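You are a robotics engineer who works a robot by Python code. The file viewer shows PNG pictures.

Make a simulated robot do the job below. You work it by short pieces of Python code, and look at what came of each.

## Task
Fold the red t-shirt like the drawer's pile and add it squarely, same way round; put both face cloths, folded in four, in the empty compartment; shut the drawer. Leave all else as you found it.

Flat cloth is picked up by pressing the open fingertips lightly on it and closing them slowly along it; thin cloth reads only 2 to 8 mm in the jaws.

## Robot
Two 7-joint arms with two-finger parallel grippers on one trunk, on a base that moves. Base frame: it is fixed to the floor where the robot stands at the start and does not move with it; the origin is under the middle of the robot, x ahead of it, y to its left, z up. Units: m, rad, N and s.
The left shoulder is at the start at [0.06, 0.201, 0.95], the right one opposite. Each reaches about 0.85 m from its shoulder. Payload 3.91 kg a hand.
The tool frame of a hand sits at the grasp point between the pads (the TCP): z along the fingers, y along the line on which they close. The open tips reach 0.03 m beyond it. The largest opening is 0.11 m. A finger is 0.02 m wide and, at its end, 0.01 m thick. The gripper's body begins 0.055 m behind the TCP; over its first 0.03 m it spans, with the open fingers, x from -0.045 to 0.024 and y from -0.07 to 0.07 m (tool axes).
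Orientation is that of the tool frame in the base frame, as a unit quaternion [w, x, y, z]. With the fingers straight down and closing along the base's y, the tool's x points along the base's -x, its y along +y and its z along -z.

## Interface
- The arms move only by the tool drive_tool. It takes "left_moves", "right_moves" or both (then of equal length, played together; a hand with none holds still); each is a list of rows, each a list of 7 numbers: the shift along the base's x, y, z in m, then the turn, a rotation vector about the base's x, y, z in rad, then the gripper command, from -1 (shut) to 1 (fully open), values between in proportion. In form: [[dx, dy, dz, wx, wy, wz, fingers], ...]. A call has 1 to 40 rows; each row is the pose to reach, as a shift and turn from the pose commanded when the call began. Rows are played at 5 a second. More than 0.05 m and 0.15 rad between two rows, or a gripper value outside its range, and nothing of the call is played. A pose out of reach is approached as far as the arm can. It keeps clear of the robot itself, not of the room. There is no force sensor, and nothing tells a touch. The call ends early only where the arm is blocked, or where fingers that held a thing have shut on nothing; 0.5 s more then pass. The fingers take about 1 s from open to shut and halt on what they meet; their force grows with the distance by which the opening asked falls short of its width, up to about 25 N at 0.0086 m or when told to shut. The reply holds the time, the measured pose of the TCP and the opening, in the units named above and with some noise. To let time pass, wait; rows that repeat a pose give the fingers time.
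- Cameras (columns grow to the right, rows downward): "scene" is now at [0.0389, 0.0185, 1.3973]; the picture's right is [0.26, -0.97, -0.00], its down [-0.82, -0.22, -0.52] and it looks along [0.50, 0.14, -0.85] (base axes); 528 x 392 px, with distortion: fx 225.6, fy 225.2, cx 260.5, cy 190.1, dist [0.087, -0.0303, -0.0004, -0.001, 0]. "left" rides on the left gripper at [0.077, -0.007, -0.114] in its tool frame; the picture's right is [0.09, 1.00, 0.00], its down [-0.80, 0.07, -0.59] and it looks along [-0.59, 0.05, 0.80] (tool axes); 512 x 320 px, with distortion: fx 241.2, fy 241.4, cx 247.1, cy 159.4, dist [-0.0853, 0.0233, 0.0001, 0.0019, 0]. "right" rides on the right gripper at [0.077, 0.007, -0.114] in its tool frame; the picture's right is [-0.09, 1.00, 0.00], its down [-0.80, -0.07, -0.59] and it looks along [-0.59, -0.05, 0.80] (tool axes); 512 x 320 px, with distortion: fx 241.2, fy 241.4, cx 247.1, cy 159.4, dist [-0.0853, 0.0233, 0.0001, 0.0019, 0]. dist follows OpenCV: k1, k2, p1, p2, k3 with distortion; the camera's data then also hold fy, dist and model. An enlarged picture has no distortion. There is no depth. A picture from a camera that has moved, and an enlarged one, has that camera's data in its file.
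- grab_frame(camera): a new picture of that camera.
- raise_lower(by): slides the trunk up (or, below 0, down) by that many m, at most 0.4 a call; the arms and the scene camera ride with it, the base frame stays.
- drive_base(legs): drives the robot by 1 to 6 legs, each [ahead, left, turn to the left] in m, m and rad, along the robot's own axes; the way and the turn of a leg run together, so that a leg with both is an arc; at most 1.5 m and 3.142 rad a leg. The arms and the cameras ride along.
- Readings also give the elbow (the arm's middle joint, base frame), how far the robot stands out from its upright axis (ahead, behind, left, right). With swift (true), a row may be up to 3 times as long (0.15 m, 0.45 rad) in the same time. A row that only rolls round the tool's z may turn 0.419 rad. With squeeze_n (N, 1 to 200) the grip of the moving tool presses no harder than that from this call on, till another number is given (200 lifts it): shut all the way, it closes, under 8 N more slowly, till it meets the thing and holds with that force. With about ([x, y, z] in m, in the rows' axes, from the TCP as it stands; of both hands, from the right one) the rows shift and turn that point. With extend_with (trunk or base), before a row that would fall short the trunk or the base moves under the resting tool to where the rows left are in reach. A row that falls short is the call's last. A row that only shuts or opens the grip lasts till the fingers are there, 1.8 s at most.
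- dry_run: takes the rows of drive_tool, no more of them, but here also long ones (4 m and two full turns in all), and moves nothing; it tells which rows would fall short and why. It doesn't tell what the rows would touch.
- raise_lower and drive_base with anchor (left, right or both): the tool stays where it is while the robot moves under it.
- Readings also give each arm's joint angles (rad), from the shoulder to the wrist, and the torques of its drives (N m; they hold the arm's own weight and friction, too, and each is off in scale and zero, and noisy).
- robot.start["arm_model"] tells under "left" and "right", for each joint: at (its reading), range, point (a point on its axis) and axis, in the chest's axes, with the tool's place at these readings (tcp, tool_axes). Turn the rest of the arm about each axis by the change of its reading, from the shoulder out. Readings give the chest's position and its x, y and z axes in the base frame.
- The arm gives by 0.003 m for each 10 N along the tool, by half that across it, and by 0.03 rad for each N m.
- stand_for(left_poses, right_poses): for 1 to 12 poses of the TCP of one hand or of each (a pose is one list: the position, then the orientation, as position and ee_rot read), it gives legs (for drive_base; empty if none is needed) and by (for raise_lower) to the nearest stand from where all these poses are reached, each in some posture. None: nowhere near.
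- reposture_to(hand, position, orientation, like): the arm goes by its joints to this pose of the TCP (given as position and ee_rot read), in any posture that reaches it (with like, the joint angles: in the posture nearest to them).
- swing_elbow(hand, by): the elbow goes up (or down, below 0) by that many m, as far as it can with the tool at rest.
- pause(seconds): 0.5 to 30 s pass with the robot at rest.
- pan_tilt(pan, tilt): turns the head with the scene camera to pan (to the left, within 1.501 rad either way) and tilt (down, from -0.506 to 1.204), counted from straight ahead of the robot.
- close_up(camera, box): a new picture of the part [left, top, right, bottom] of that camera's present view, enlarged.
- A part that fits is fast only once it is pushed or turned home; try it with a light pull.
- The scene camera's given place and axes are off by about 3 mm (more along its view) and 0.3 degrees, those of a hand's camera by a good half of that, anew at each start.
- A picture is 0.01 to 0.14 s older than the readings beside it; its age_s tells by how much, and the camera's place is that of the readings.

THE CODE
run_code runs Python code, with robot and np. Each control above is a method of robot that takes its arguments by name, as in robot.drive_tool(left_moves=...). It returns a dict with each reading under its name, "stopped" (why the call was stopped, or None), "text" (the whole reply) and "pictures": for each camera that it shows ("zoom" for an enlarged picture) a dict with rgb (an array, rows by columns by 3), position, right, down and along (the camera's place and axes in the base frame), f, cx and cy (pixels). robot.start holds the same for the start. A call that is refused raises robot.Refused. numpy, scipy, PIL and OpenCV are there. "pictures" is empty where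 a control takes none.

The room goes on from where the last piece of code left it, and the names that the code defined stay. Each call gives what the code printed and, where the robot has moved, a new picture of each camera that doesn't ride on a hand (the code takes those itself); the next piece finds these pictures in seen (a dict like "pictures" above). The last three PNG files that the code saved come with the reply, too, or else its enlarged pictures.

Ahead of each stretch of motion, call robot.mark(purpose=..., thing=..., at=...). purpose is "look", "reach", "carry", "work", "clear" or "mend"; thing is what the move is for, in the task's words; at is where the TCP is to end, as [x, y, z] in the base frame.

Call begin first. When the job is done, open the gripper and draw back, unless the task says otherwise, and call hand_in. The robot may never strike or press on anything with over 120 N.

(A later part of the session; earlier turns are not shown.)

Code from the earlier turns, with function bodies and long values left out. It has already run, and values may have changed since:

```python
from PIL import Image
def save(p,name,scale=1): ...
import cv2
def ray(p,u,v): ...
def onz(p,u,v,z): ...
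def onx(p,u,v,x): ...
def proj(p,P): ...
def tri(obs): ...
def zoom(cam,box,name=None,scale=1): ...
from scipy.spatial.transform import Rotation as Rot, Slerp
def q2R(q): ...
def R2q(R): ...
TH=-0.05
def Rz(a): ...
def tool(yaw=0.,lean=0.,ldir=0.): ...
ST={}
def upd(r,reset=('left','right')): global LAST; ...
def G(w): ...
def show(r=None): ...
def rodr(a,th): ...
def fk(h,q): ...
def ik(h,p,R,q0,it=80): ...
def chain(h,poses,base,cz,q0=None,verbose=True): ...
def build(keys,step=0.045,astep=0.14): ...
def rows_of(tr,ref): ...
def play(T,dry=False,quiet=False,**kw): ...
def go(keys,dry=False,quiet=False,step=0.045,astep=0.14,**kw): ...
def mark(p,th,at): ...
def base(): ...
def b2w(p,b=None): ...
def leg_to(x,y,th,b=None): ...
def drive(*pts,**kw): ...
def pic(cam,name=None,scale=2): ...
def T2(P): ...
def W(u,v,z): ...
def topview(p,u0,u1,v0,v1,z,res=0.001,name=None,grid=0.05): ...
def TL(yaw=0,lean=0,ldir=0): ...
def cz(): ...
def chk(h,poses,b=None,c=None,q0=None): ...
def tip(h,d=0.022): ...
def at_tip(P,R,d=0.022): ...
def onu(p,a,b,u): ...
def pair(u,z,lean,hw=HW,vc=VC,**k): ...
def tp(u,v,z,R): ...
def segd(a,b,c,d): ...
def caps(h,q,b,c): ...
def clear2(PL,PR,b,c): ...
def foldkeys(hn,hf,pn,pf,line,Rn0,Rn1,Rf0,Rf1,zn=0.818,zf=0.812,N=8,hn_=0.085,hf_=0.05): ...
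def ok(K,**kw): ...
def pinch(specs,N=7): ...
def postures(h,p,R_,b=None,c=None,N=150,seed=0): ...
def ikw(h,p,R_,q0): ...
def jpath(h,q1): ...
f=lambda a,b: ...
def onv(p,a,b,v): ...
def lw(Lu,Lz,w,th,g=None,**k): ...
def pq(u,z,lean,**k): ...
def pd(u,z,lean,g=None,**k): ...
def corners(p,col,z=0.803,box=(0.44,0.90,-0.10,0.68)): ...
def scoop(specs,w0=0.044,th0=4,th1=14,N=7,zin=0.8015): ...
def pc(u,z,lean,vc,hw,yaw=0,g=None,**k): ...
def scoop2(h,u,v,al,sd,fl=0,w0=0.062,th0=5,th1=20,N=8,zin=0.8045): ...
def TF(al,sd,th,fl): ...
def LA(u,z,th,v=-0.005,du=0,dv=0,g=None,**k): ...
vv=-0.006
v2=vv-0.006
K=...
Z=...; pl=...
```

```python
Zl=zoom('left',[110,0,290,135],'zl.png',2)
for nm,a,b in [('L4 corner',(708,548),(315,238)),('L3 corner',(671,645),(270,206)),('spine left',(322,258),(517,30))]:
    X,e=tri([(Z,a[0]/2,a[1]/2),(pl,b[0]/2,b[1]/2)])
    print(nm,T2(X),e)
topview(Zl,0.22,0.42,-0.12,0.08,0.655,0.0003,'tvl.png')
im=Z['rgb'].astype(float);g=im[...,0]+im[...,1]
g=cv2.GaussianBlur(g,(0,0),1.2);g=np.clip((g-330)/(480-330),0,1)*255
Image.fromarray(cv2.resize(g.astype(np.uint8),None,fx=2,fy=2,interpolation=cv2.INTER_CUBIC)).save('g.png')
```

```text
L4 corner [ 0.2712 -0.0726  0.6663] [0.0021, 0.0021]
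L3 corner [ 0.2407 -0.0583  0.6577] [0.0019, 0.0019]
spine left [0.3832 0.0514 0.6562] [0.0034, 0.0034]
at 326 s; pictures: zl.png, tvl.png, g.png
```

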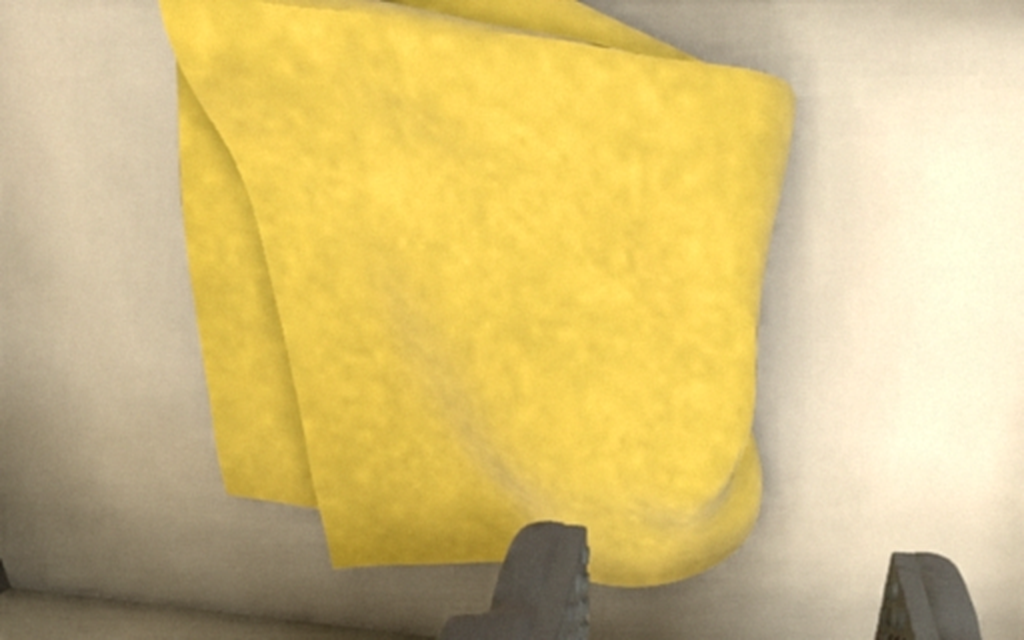

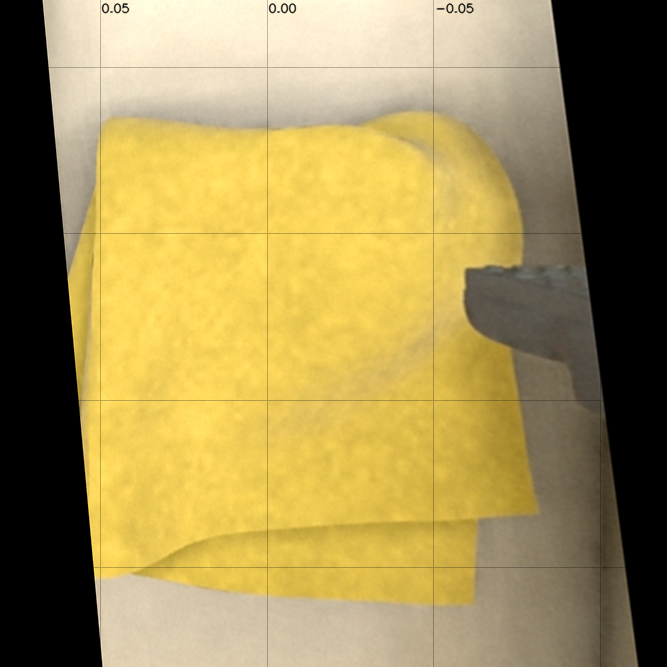

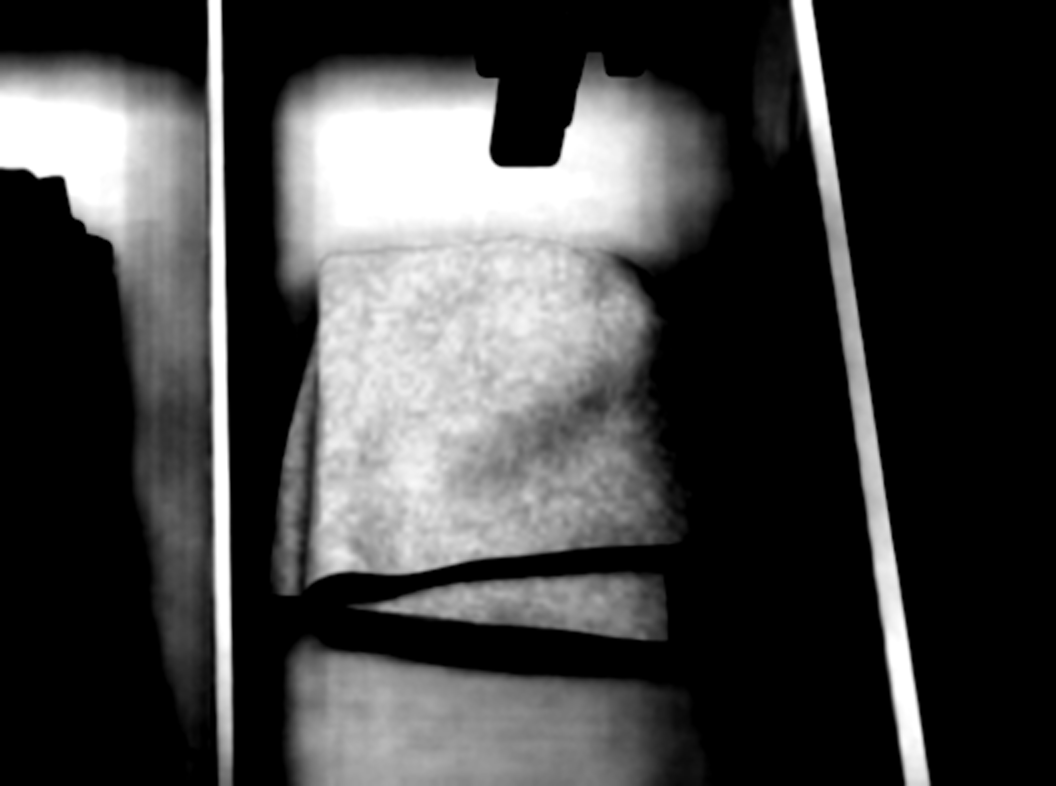

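```python
vs=-0.018
K=[LA(0.33,0.695,17,vs,g=G(0.014),step=0.03),LA(0.312,0.668,21,vs,step=0.016),LA(0.303,0.660,22,vs,step=0.012),LA(0.236,0.658,25,vs,step=0.014),LA(0.236,0.675,25,vs,step=0.017),LA(0.27,0.76,18,vs+0.01,g=G(0.03),step=0.035)]
if ok(K):
    mark('work','yellow face cloth',K[3]['left'][0])
    go(K)
    pl=pic('left','l.png')
    Z=zoom('scene',[255,210,320,275],'z.png',2)
    topview(pl,0.13,0.38,-0.12,0.11,0.655,0.0004,'tv.png')
```

```text
DRY 16 rows: every row is in reach
t 329.6 stopped None base [-0.087, 0.105, -0.059] chest z 1.1013
  left [0.2783, -0.0209, 0.7886] z-axis [-0.31  0.01 -0.95] w 0.0304 q [-0.126, 1.52, 0.702, 1.398, -1.031, 1.141, -0.291] elb [0.314, 0.251, 1.132]
  right [0.5048, -0.2135, 0.9201] z-axis [ 0.  0. -1.] w 0.0503 q [-0.269, 1.112, -0.874, 1.098, 0.473, 1.093, -0.578] elb [0.252, -0.09, 1.27]
at 330 s; pictures: scene, l.png, z.png, tv.png
```

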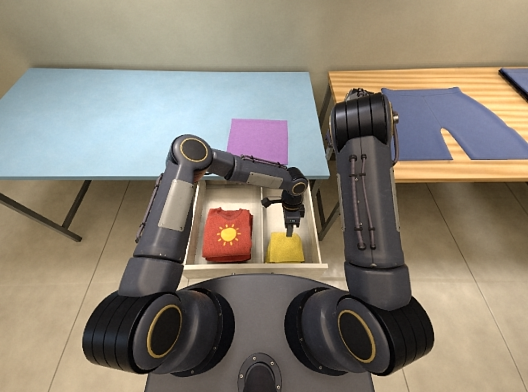

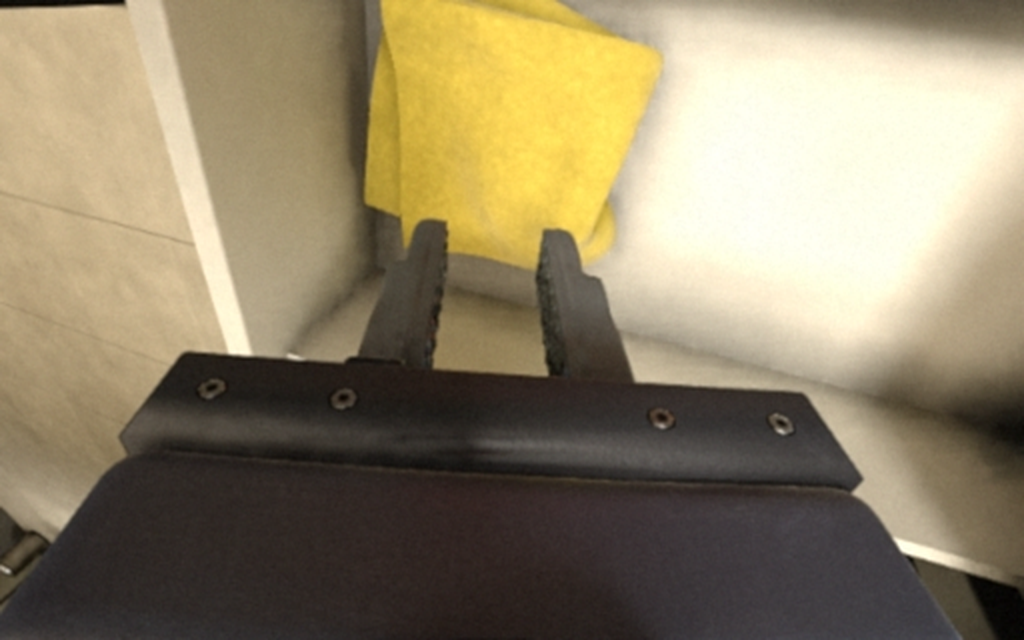

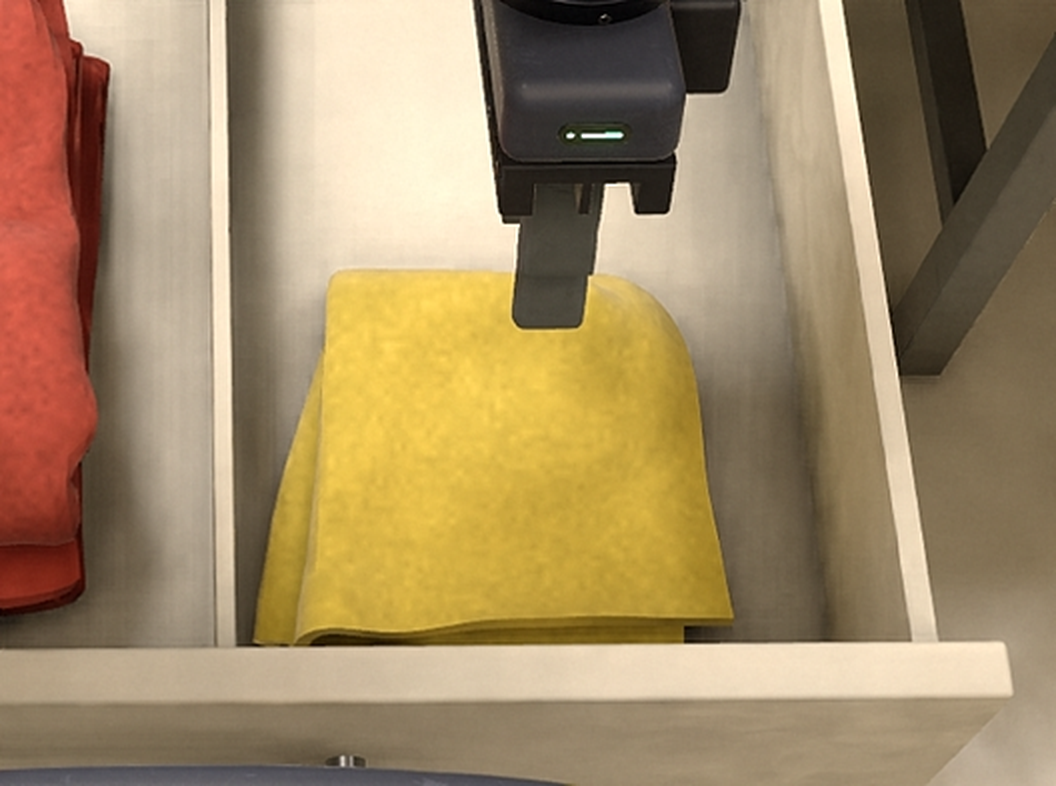

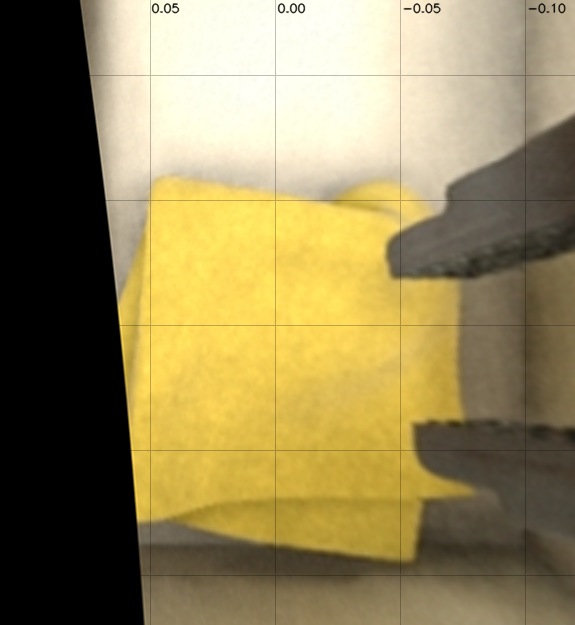

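```python
yaw=-2.8
hov,KS=scoop({'left':(0.5966,0.2157,yaw,-90),'right':(0.5863,0.0037,yaw,90)})
A=[dict(left=tp(0.35,0.07,0.85,TL(-90,8,180))+(G(0.04),),right=tp(0.525,-0.15,0.89,TL(40))),
   dict(left=tp(0.48,0.18,0.875,TL(-92,0,0)),right=tp(0.545,-0.06,0.88,TL(72))),hov]
vc,hw=0.1097,0.106
F1=[pc(0.588,0.816,14,vc,hw,yaw,step=0.02),pc(0.49,0.835,14,vc,hw,-1),pc(0.445,0.87,10,vc,hw,0),pc(0.46,0.90,5,vc,hw,0),pc(0.515,0.895,3,vc,hw,0)]
F2=[pc(0.57,0.88,6,vc,hw,0),pc(0.61,0.845,11,vc,hw,0),pc(0.631,0.814,14,vc,hw,0),pc(0.66,0.825,20,vc,hw,0)]
if ok(A+KS) and ok(A+KS[-1:]+F1+F2):
    mark('reach','purple face cloth',KS[-1]['left']['0'=='1'])
    go(A)
    pl=pic('left','l.png');pr=pic('right','r.png')
    Z=zoom('scene',[205,100,315,190],'z.png',2)
    print(corners(Z,'p',0.803,(0.5,0.9,-0.1,0.3)))
```

```text
DRY 22 rows: every row is in reach
DRY 28 rows: every row is in reach
t 333.6 stopped None base [-0.0869, 0.105, -0.059] chest z 1.1002
  left [0.583, 0.1875, 0.8797] z-axis [ 0.07 -0.01 -1.  ] w 0.0443 q [0.133, 1.333, 0.709, 0.829, -1.115, 1.267, -1.084] elb [0.311, 0.354, 1.16]
  right [0.562, -0.0229, 0.8803] z-axis [ 0.07 -0.01 -1.  ] w 0.0433 q [-0.386, 1.306, -0.572, 0.86, 0.222, 1.04, -1.433] elb [0.266, -0.03, 1.226]
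{'nl': array([0.571, 0.251]), 'nr': array([ 0.557, -0.018]), 'fl': array([0.839, 0.224]), 'fr': array([0.827, 0.02 ])}
at 334 s; pictures: scene, l.png, r.png, z.png
```

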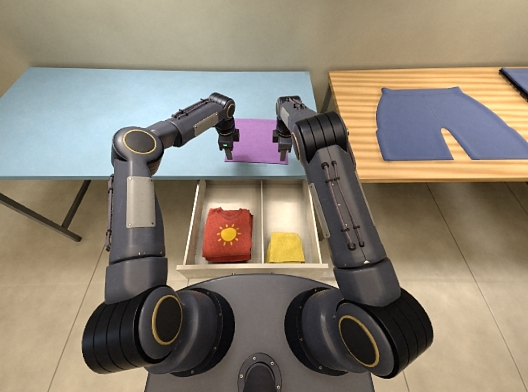

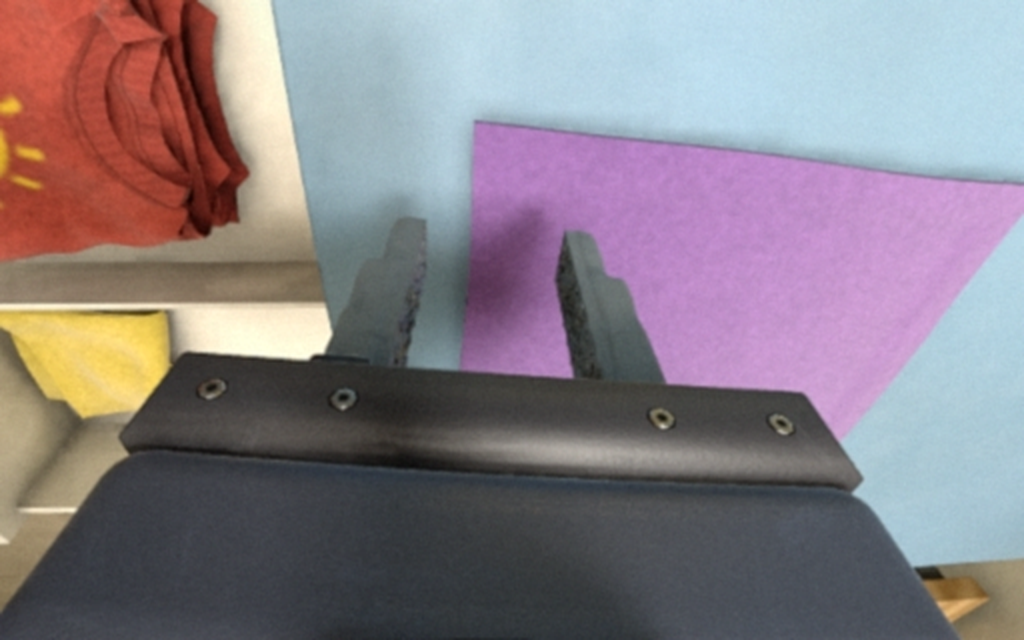

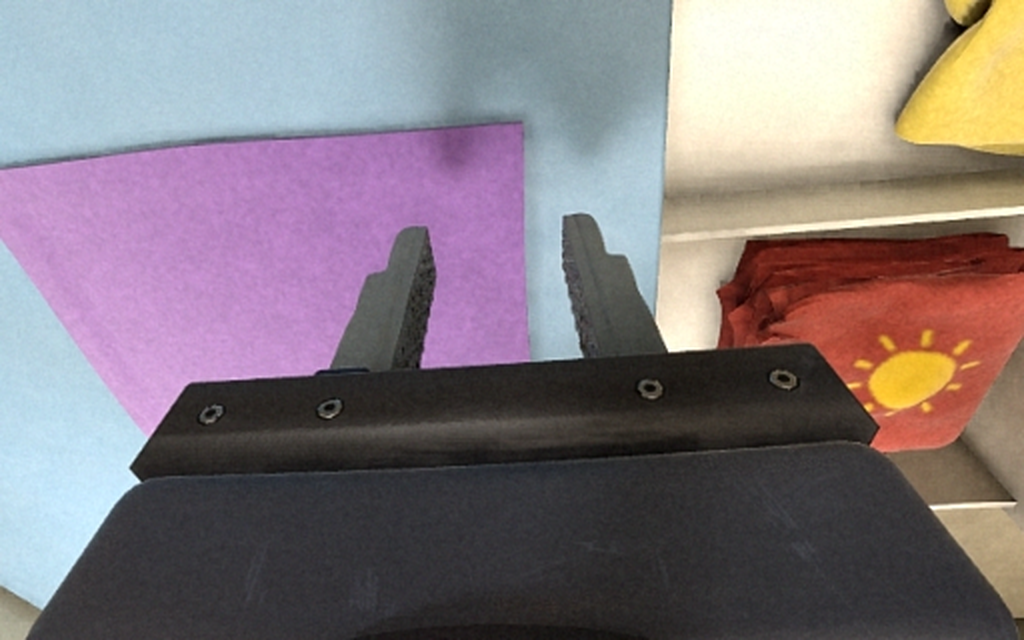

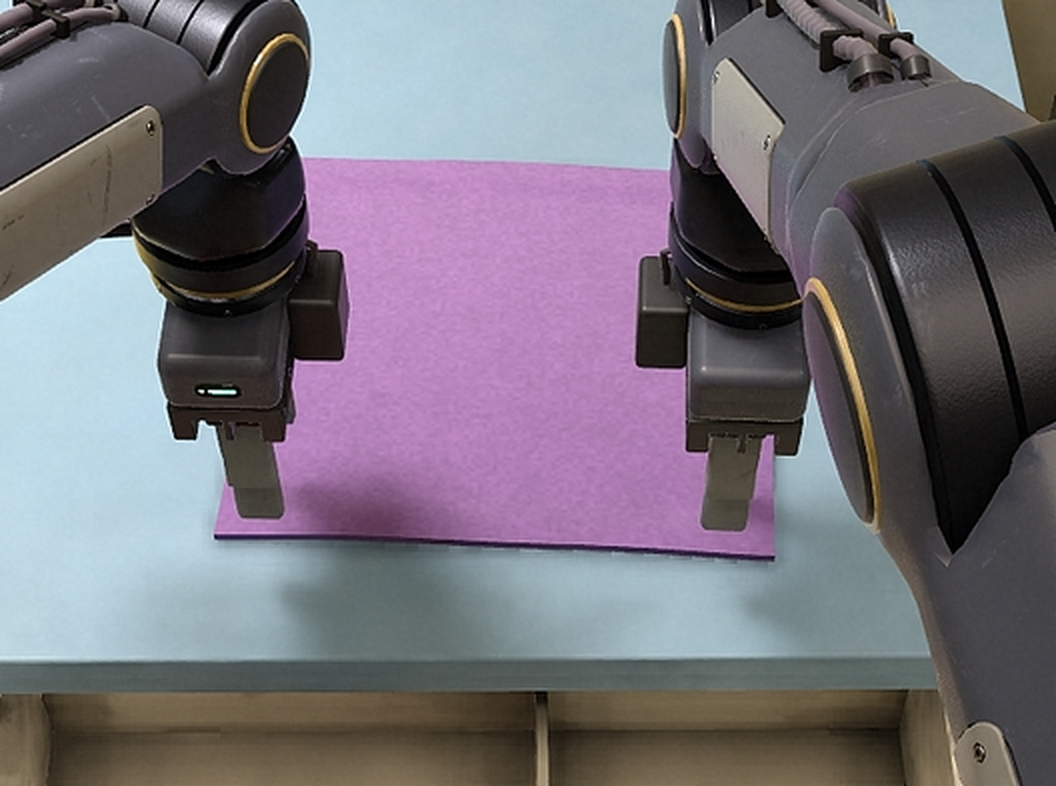

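```python
cl=T2(onz(pl,476/2,121/2,0.803));cr=T2(onz(pr,522/2,123/2,0.803));print(cl,cr)
if np.linalg.norm(cl[:2]-[0.570,0.245])<0.005 and np.linalg.norm(cr[:2]-[0.557,-0.023])<0.005:
    go(KS)
    print(ST['left'][2],ST['right'][2])
    if min(ST['left'][2],ST['right'][2])>0.0012:
        mark('work','purple face cloth',F2[2]['left'][0])
        go(F1)
    pl=pic('left','l.png');pr=pic('right','r.png')
    Z=zoom('scene',[205,110,315,200],'z.png',2)
```

```text
[0.5708 0.2455 0.803 ] [ 0.5522 -0.0232  0.803 ]
t 337.2 stopped None base [-0.087, 0.105, -0.059] chest z 1.101
  left [0.5956, 0.186, 0.8329] z-axis [ 0.24 -0.02 -0.97] w 0.0067 q [0.183, 1.37, 0.665, 0.949, -1.269, 1.004, -0.96] elb [0.311, 0.365, 1.144]
  right [0.5748, -0.0248, 0.832] z-axis [ 0.24 -0.02 -0.97] w 0.0043 q [-0.394, 1.36, -0.59, 0.972, 0.26, 0.721, -1.454] elb [0.269, -0.02, 1.211]
0.0067 0.0043
t 339.4 stopped None base [-0.087, 0.105, -0.059] chest z 1.1006
  left [0.5231, 0.1892, 0.9252] z-axis [ 0.05 -0.   -1.  ] w 0.0064 q [0.19, 1.127, 0.717, 1.176, -1.073, 1.253, -0.878] elb [0.287, 0.391, 1.217]
  right [0.5126, -0.0222, 0.925] z-axis [ 0.06 -0.   -1.  ] w 0.0043 q [-0.497, 1.11, -0.585, 1.157, 0.201, 0.974, -1.491] elb [0.23, -0.029, 1.292]
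at 340 s; pictures: scene, l.png, r.png, z.png
```

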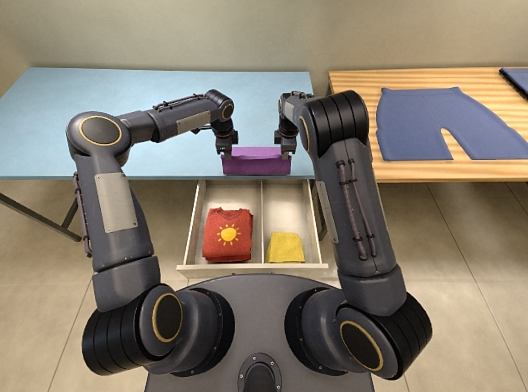

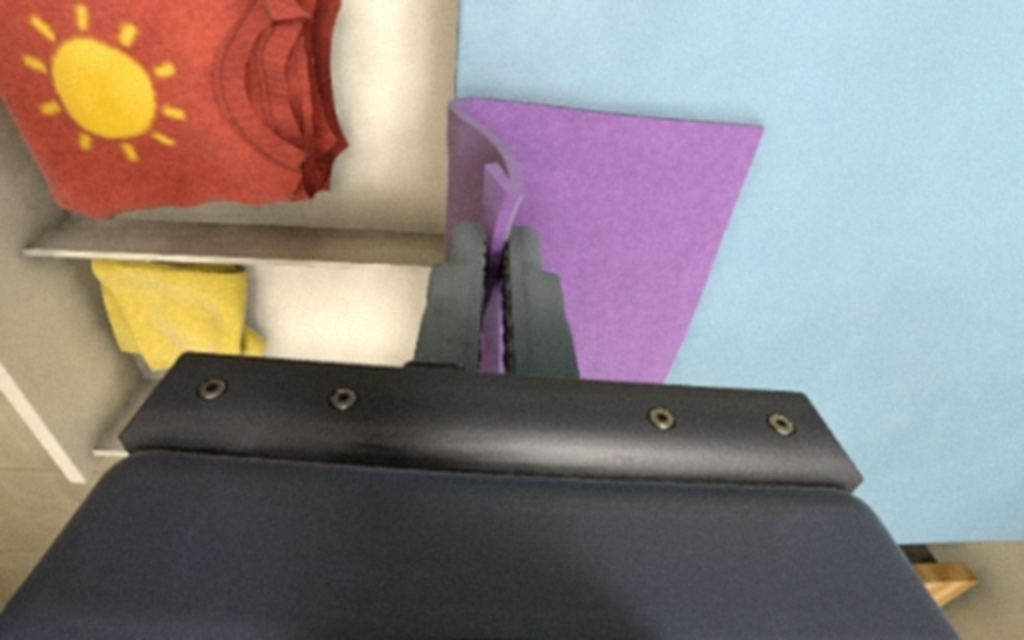

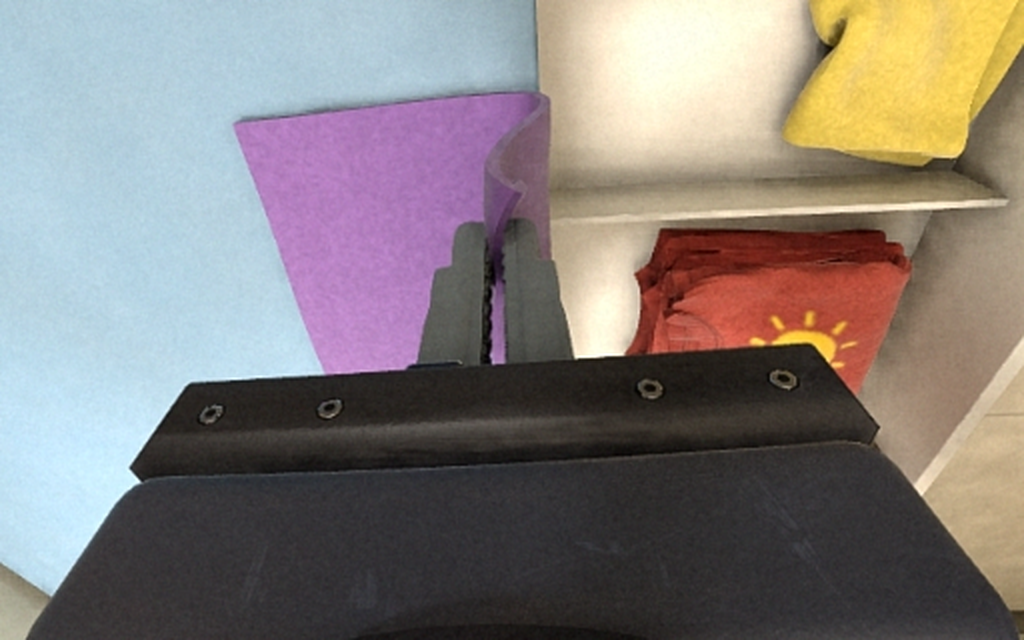

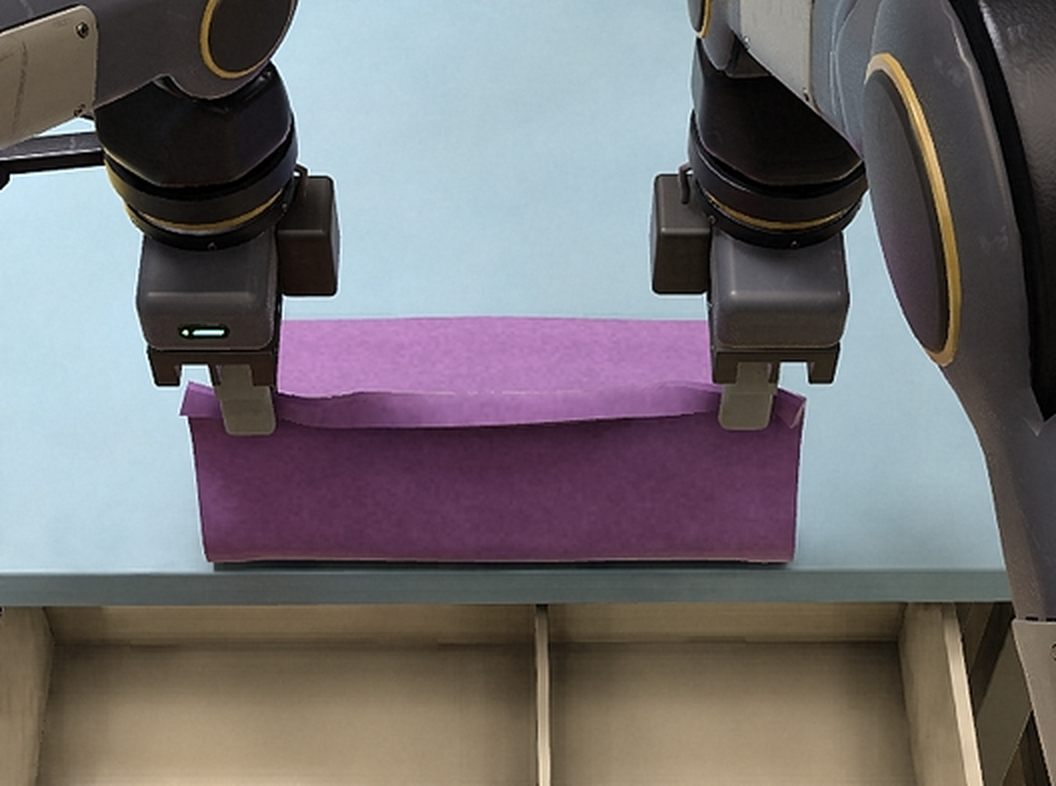

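```python
print(T2(onz(pl,762/2,127/2,0.803)),T2(onz(pr,235/2,124/2,0.803)),T2(onz(Z,490/2,317/2,0.803)))
print(T2(tip('left',0.03)),T2(tip('right',0.03)))
Zr=zoom('right',[380,0,512,90],'zr.png',2)
Zl=zoom('left',[30,115,150,190],'zl.png',2)
Zl2=zoom('left',[200,35,300,130],'zl2.png',2)
```

```text
[0.6523 0.2425 0.803 ] [ 0.6474 -0.026   0.803 ] [0.6546 0.1186 0.803 ]
[0.515  0.2157 0.895 ] [0.515  0.0037 0.895 ]
at 340 s; pictures: zr.png, zl.png, zl2.png
```

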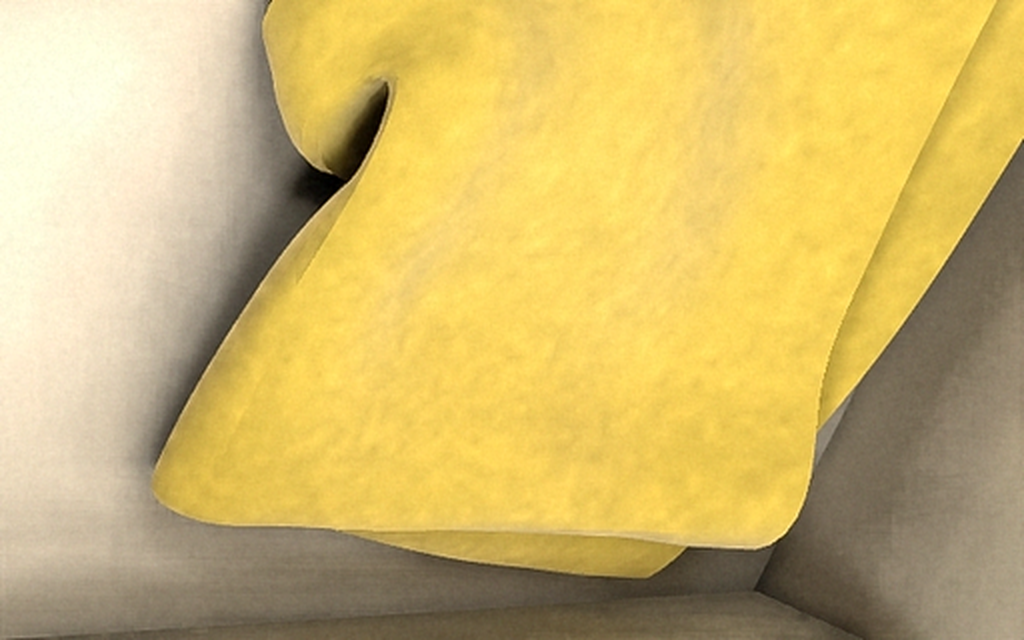

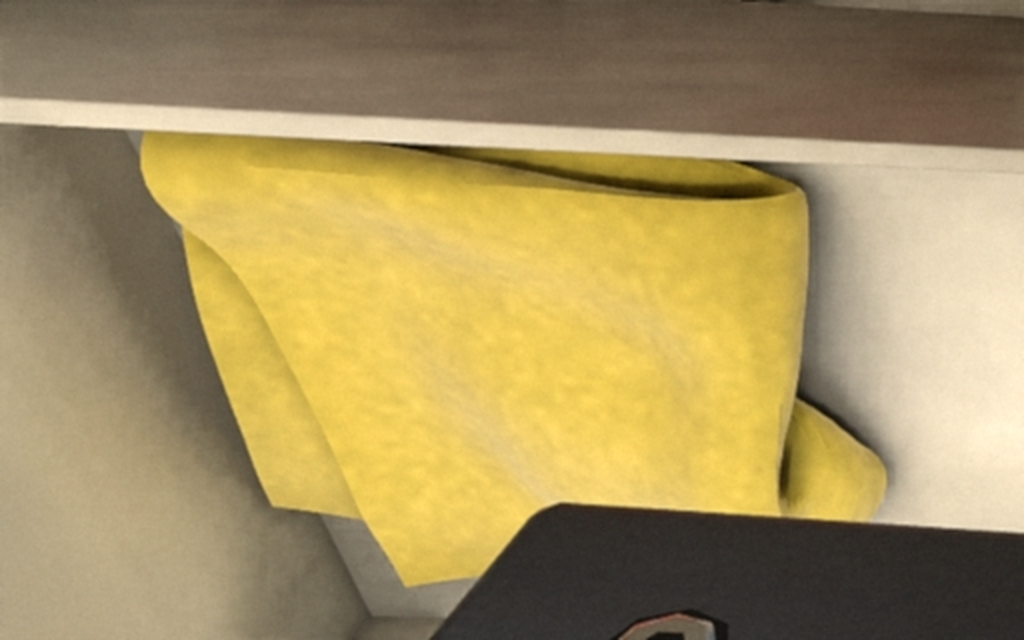

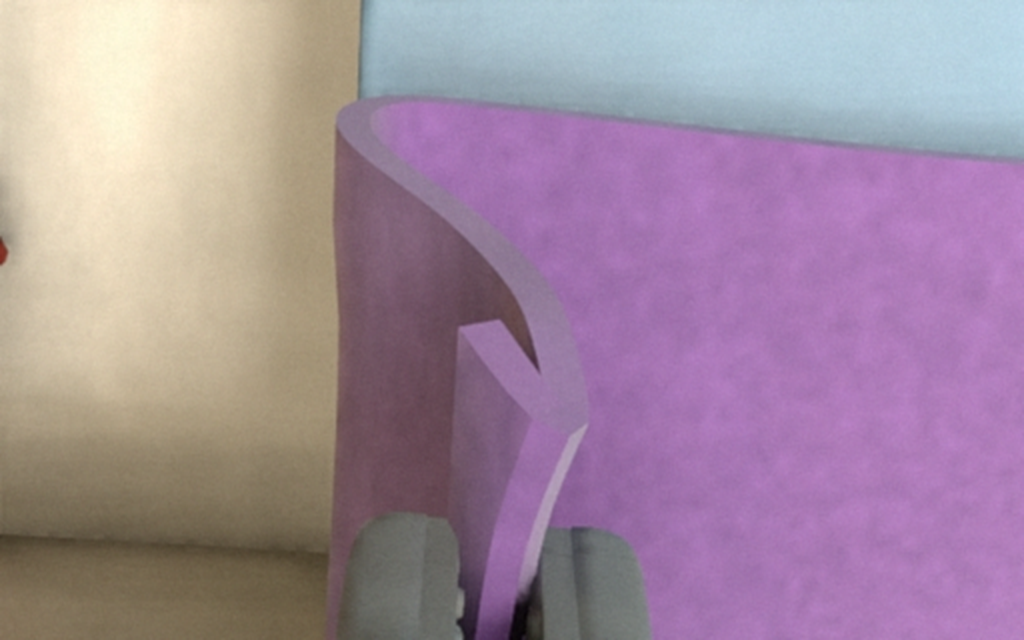

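```python
vc2=0.1090;yw=-1.0
F2=[pc(0.565,0.878,6,vc2,hw,yw,step=0.03),pc(0.603,0.845,10,vc2,hw,yw,step=0.025),pc(0.624,0.815,13,vc2,hw,yw,step=0.018)]
F3=[pc(0.627,0.816,14,vc2,hw,yw,g=G(0.02),n=3),pc(0.648,0.822,19,vc2,hw,yw,step=0.011),pc(0.655,0.838,20,vc2,hw,yw,step=0.018),pc(0.635,0.885,14,vc2,hw+0.012,yw,g=G(0.03),step=0.03)]
if ok(F2+F3):
    mark('work','purple face cloth',F2[-1]['left'][0])
    go(F2+F3)
    pl=pic('left','l.png');pr=pic('right','r.png')
    Z=zoom('scene',[205,110,315,200],'z.png',2)
    print(corners(Z,'p',0.808,(0.46,0.9,-0.1,0.3)))
```

```text
DRY 15 rows: every row is in reach
t 343.4 stopped None base [-0.0869, 0.105, -0.059] chest z 1.1005
  left [0.6402, 0.1948, 0.9148] z-axis [ 0.25 -0.02 -0.97] w 0.0305 q [0.08, 1.335, 0.679, 0.672, -1.131, 1.176, -1.14] elb [0.311, 0.338, 1.166]
  right [0.6248, -0.0402, 0.9149] z-axis [ 0.24 -0.02 -0.97] w 0.0304 q [-0.326, 1.34, -0.592, 0.649, 0.215, 1.023, -1.47] elb [0.275, -0.043, 1.21]
{'nl': array([0.523, 0.247]), 'nr': array([ 0.523, -0.021]), 'fl': array([0.659, 0.248]), 'fr': array([ 0.659, -0.019])}
at 343 s; pictures: scene, l.png, r.png, z.png
```

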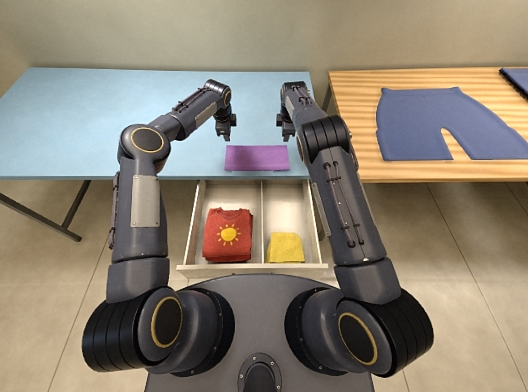

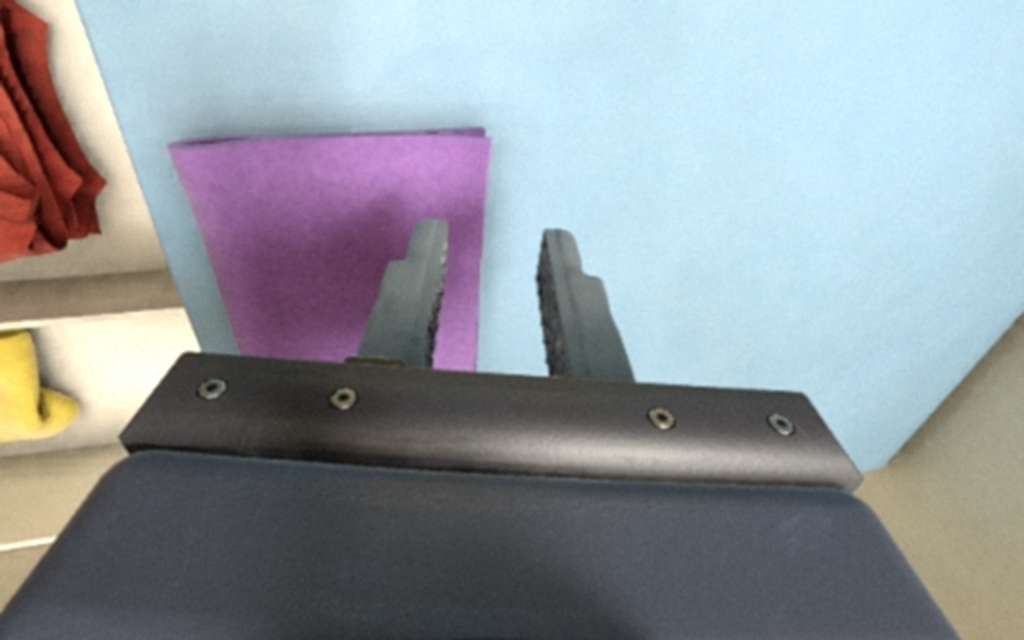

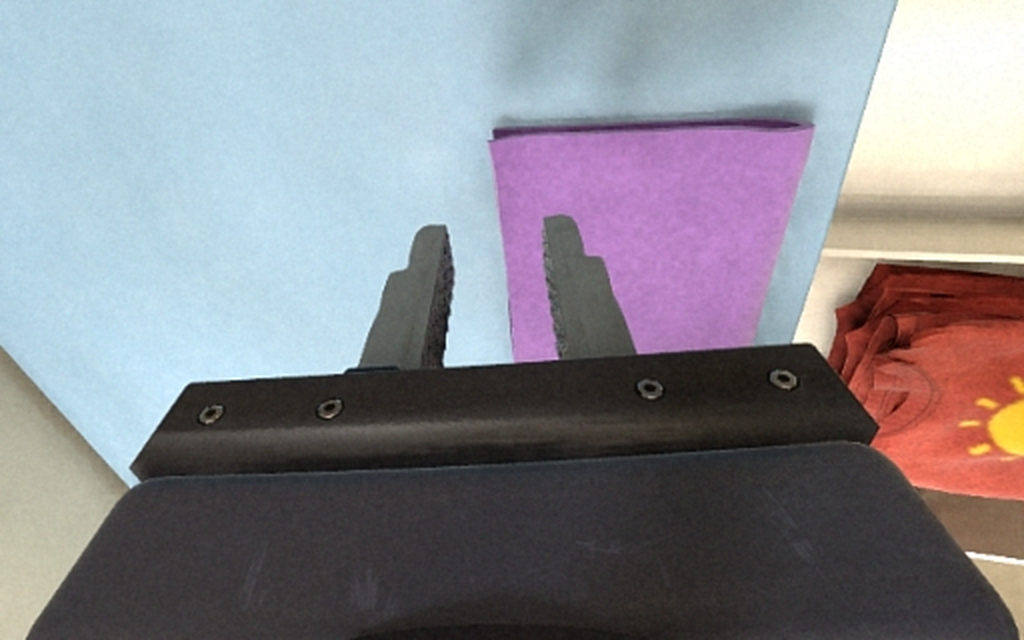

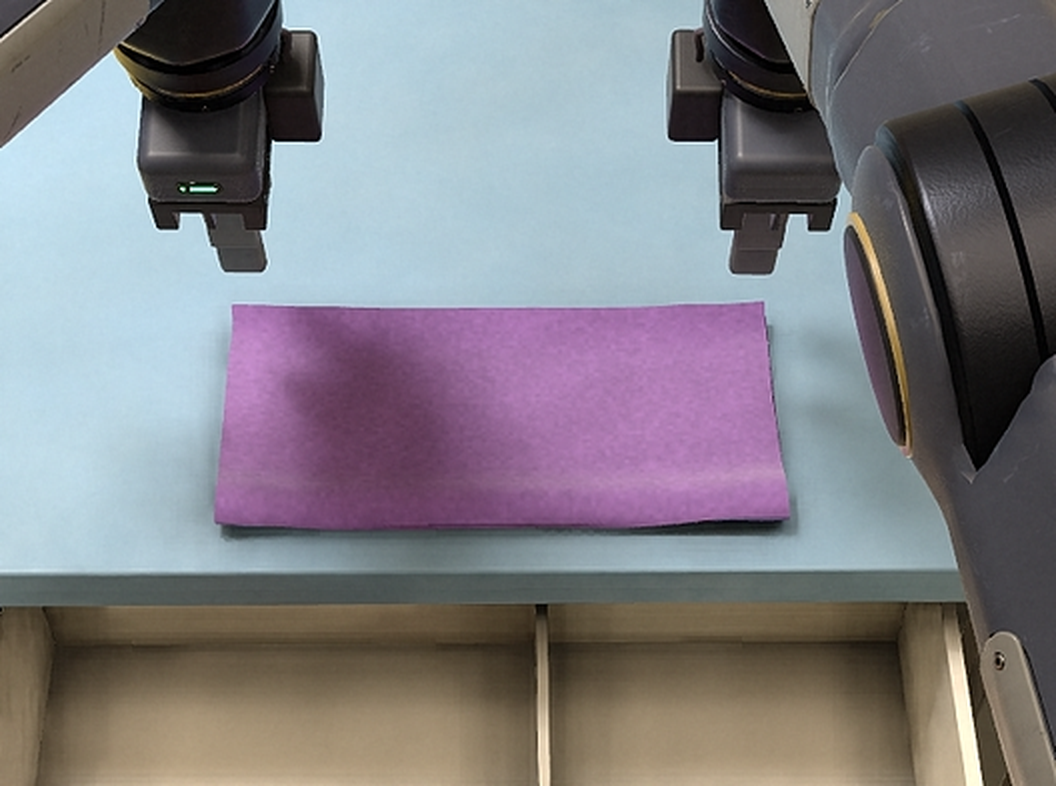

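```python
C=np.array([T2(onz(pl,490/2,140/2,0.807)),T2(onz(pl,170/2,147/2,0.812)),T2(onz(pr,490/2,143/2,0.807)),T2(onz(pr,814/2,126/2,0.812))]);print(C)
vm=C[:,1].mean();um=0.595;Rm=TF(-90,90,0,6);w0=0.058
def pm(z,g=None,**k):
    a=tp(um,vm,z,Rm)
    if g is not None: a+=(g,)
    return dict(left=a,**k)
A=[dict(left=tp(0.605,0.17,0.885,TL(-45,10,0))+(G(0.045),),right=tp(0.57,-0.11,0.895,TL(90,7,0))),dict(left=tp(um,vm,0.85,Rm)+(G(w0),),right=tp(0.50,-0.20,0.90,TL(90)))]
KP=[pm(0.818,step=0.02),pm(0.8045,n=2)]+[pm(0.8045,g=G(w0*(1-i/9))) for i in range(1,10)]+[pm(0.8045)]
if ok(A+KP):
    mark('reach','purple face cloth',KP[-1]['left'][0])
    go(A+KP)
    pl=pic('left','l.png');pr=pic('right','r.png')
    Z=zoom('scene',[205,110,315,200],'z.png',2)
```

```text
[[ 0.6553  0.2387  0.807 ]
 [ 0.5222  0.2406  0.812 ]
 [ 0.653  -0.0216  0.807 ]
 [ 0.5199 -0.0272  0.812 ]]
DRY 26 rows: every row is in reach
t 351.2 stopped None base [-0.0869, 0.105, -0.059] chest z 1.1011
  left [0.5976, 0.0768, 0.8379] z-axis [ 0.11 -0.01 -0.99] w 0.0095 q [-0.148, 1.588, 0.569, 0.426, -0.998, 1.25, 0.51] elb [0.313, 0.237, 1.113]
  right [0.4896, -0.2252, 0.9304] z-axis [ 0.  0. -1.] w 0.0304 q [-0.155, 0.965, -0.595, 1.166, 0.161, 1.028, -1.845] elb [0.232, -0.139, 1.297]
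at 351 s; pictures: scene, l.png, r.png, z.png
```

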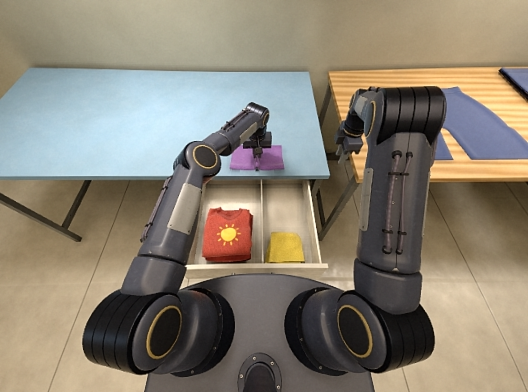

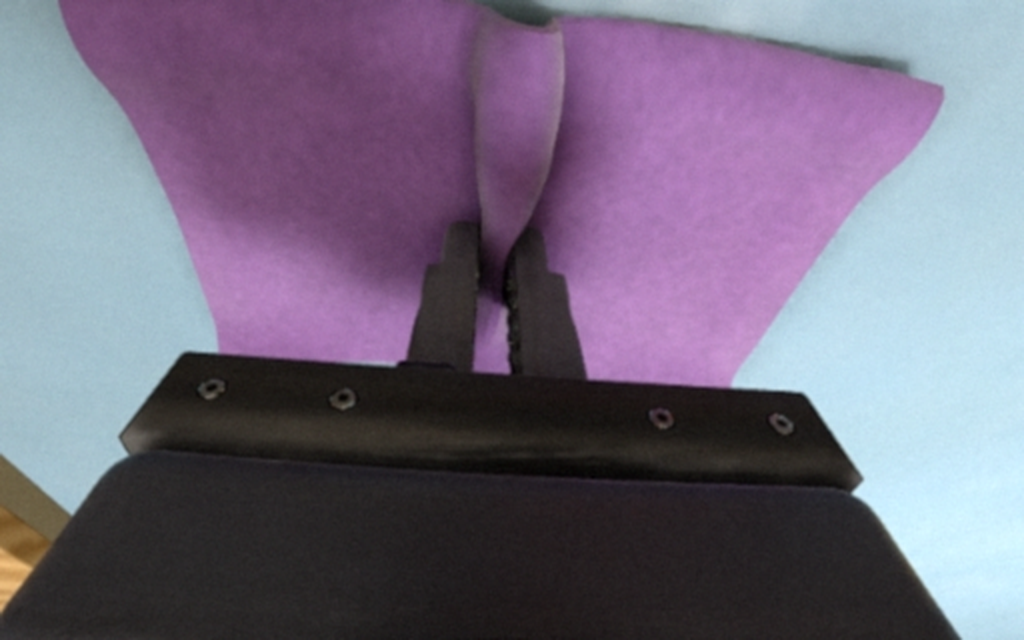

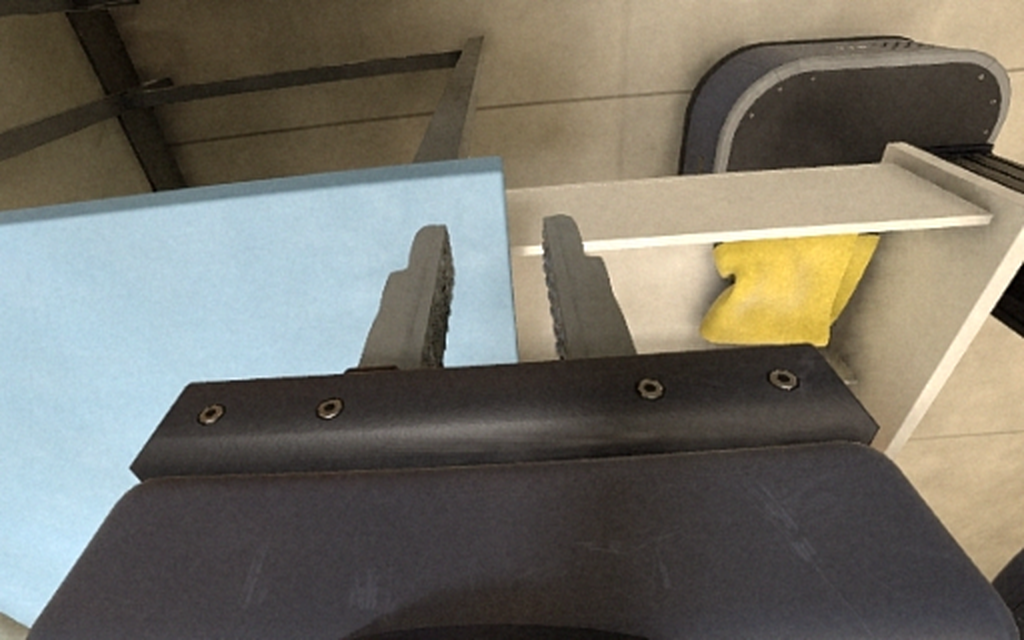

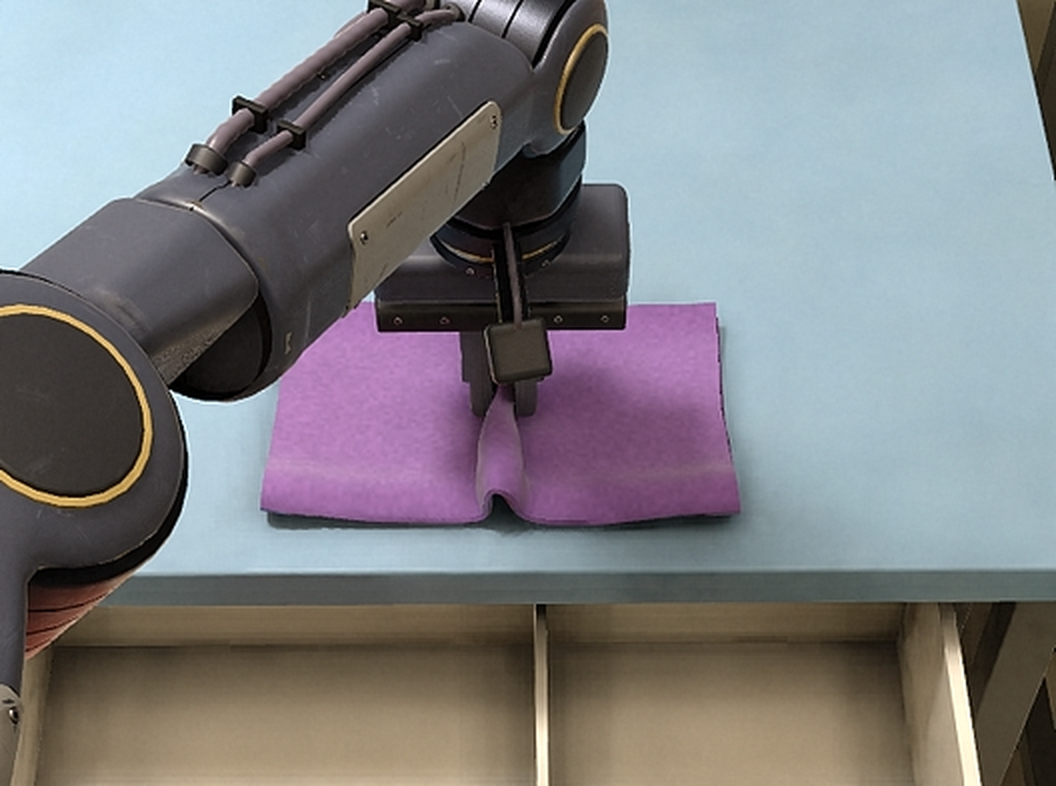

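```python
axl=np.array([np.sin(TH),-np.cos(TH),0.])
def RB(yaw,th,fl): return Rot.from_rotvec(axl*np.radians(th))*Rz(np.radians(yaw))*TF(-90,90,0,fl)
def LB(u,z,th,v=-0.007,fl=5,g=None,**k):
    a=tp(u,v,z,RB(-90,th,fl))
    if g is not None: a+=(g,)
    return dict(left=a,**k)
K=[dict(left=tp(0.594,vm,0.83,Rm),step=0.015),dict(left=tp(0.585,vm,0.89,Rm),step=0.02),dict(left=tp(0.565,vm-0.005,0.945,RB(-8,0,6)),step=0.028),
   dict(left=tp(0.49,0.06,0.965,RB(-45,6,6))),dict(left=tp(0.425,0.005,0.95,RB(-82,22,5))),LB(0.415,0.90,38)]
K2=[LB(0.43,0.85,45),LB(0.47,0.78,45),LB(0.47,0.755,45),LB(0.44,0.73,45),LB(0.40,0.695,40),LB(0.365,0.665,32),LB(0.345,0.655,28)]
if ok(K+K2):
    mark('carry','purple face cloth',K2[-1]['left'][0])
    go(K)
    pl=pic('left','l.png');pr=pic('right','r.png')
    Z=zoom('scene',[225,150,335,260],'z.png',2)
```

```text
DRY 32 rows: every row is in reach
t 356.7 stopped None base [-0.0869, 0.105, -0.059] chest z 1.1007
  left [0.3962, -0.0244, 0.9235] z-axis [ 0.61 -0.12 -0.79] w 0.0086 q [-0.323, 1.11, 0.524, 1.749, -1.861, 0.953, 0.419] elb [0.266, 0.249, 1.275]
  right [0.4897, -0.2251, 0.9301] z-axis [ 0.  0. -1.] w 0.0304 q [-0.155, 0.965, -0.595, 1.166, 0.161, 1.03, -1.845] elb [0.232, -0.139, 1.297]
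at 358 s; pictures: scene, l.png, r.png, z.png
```

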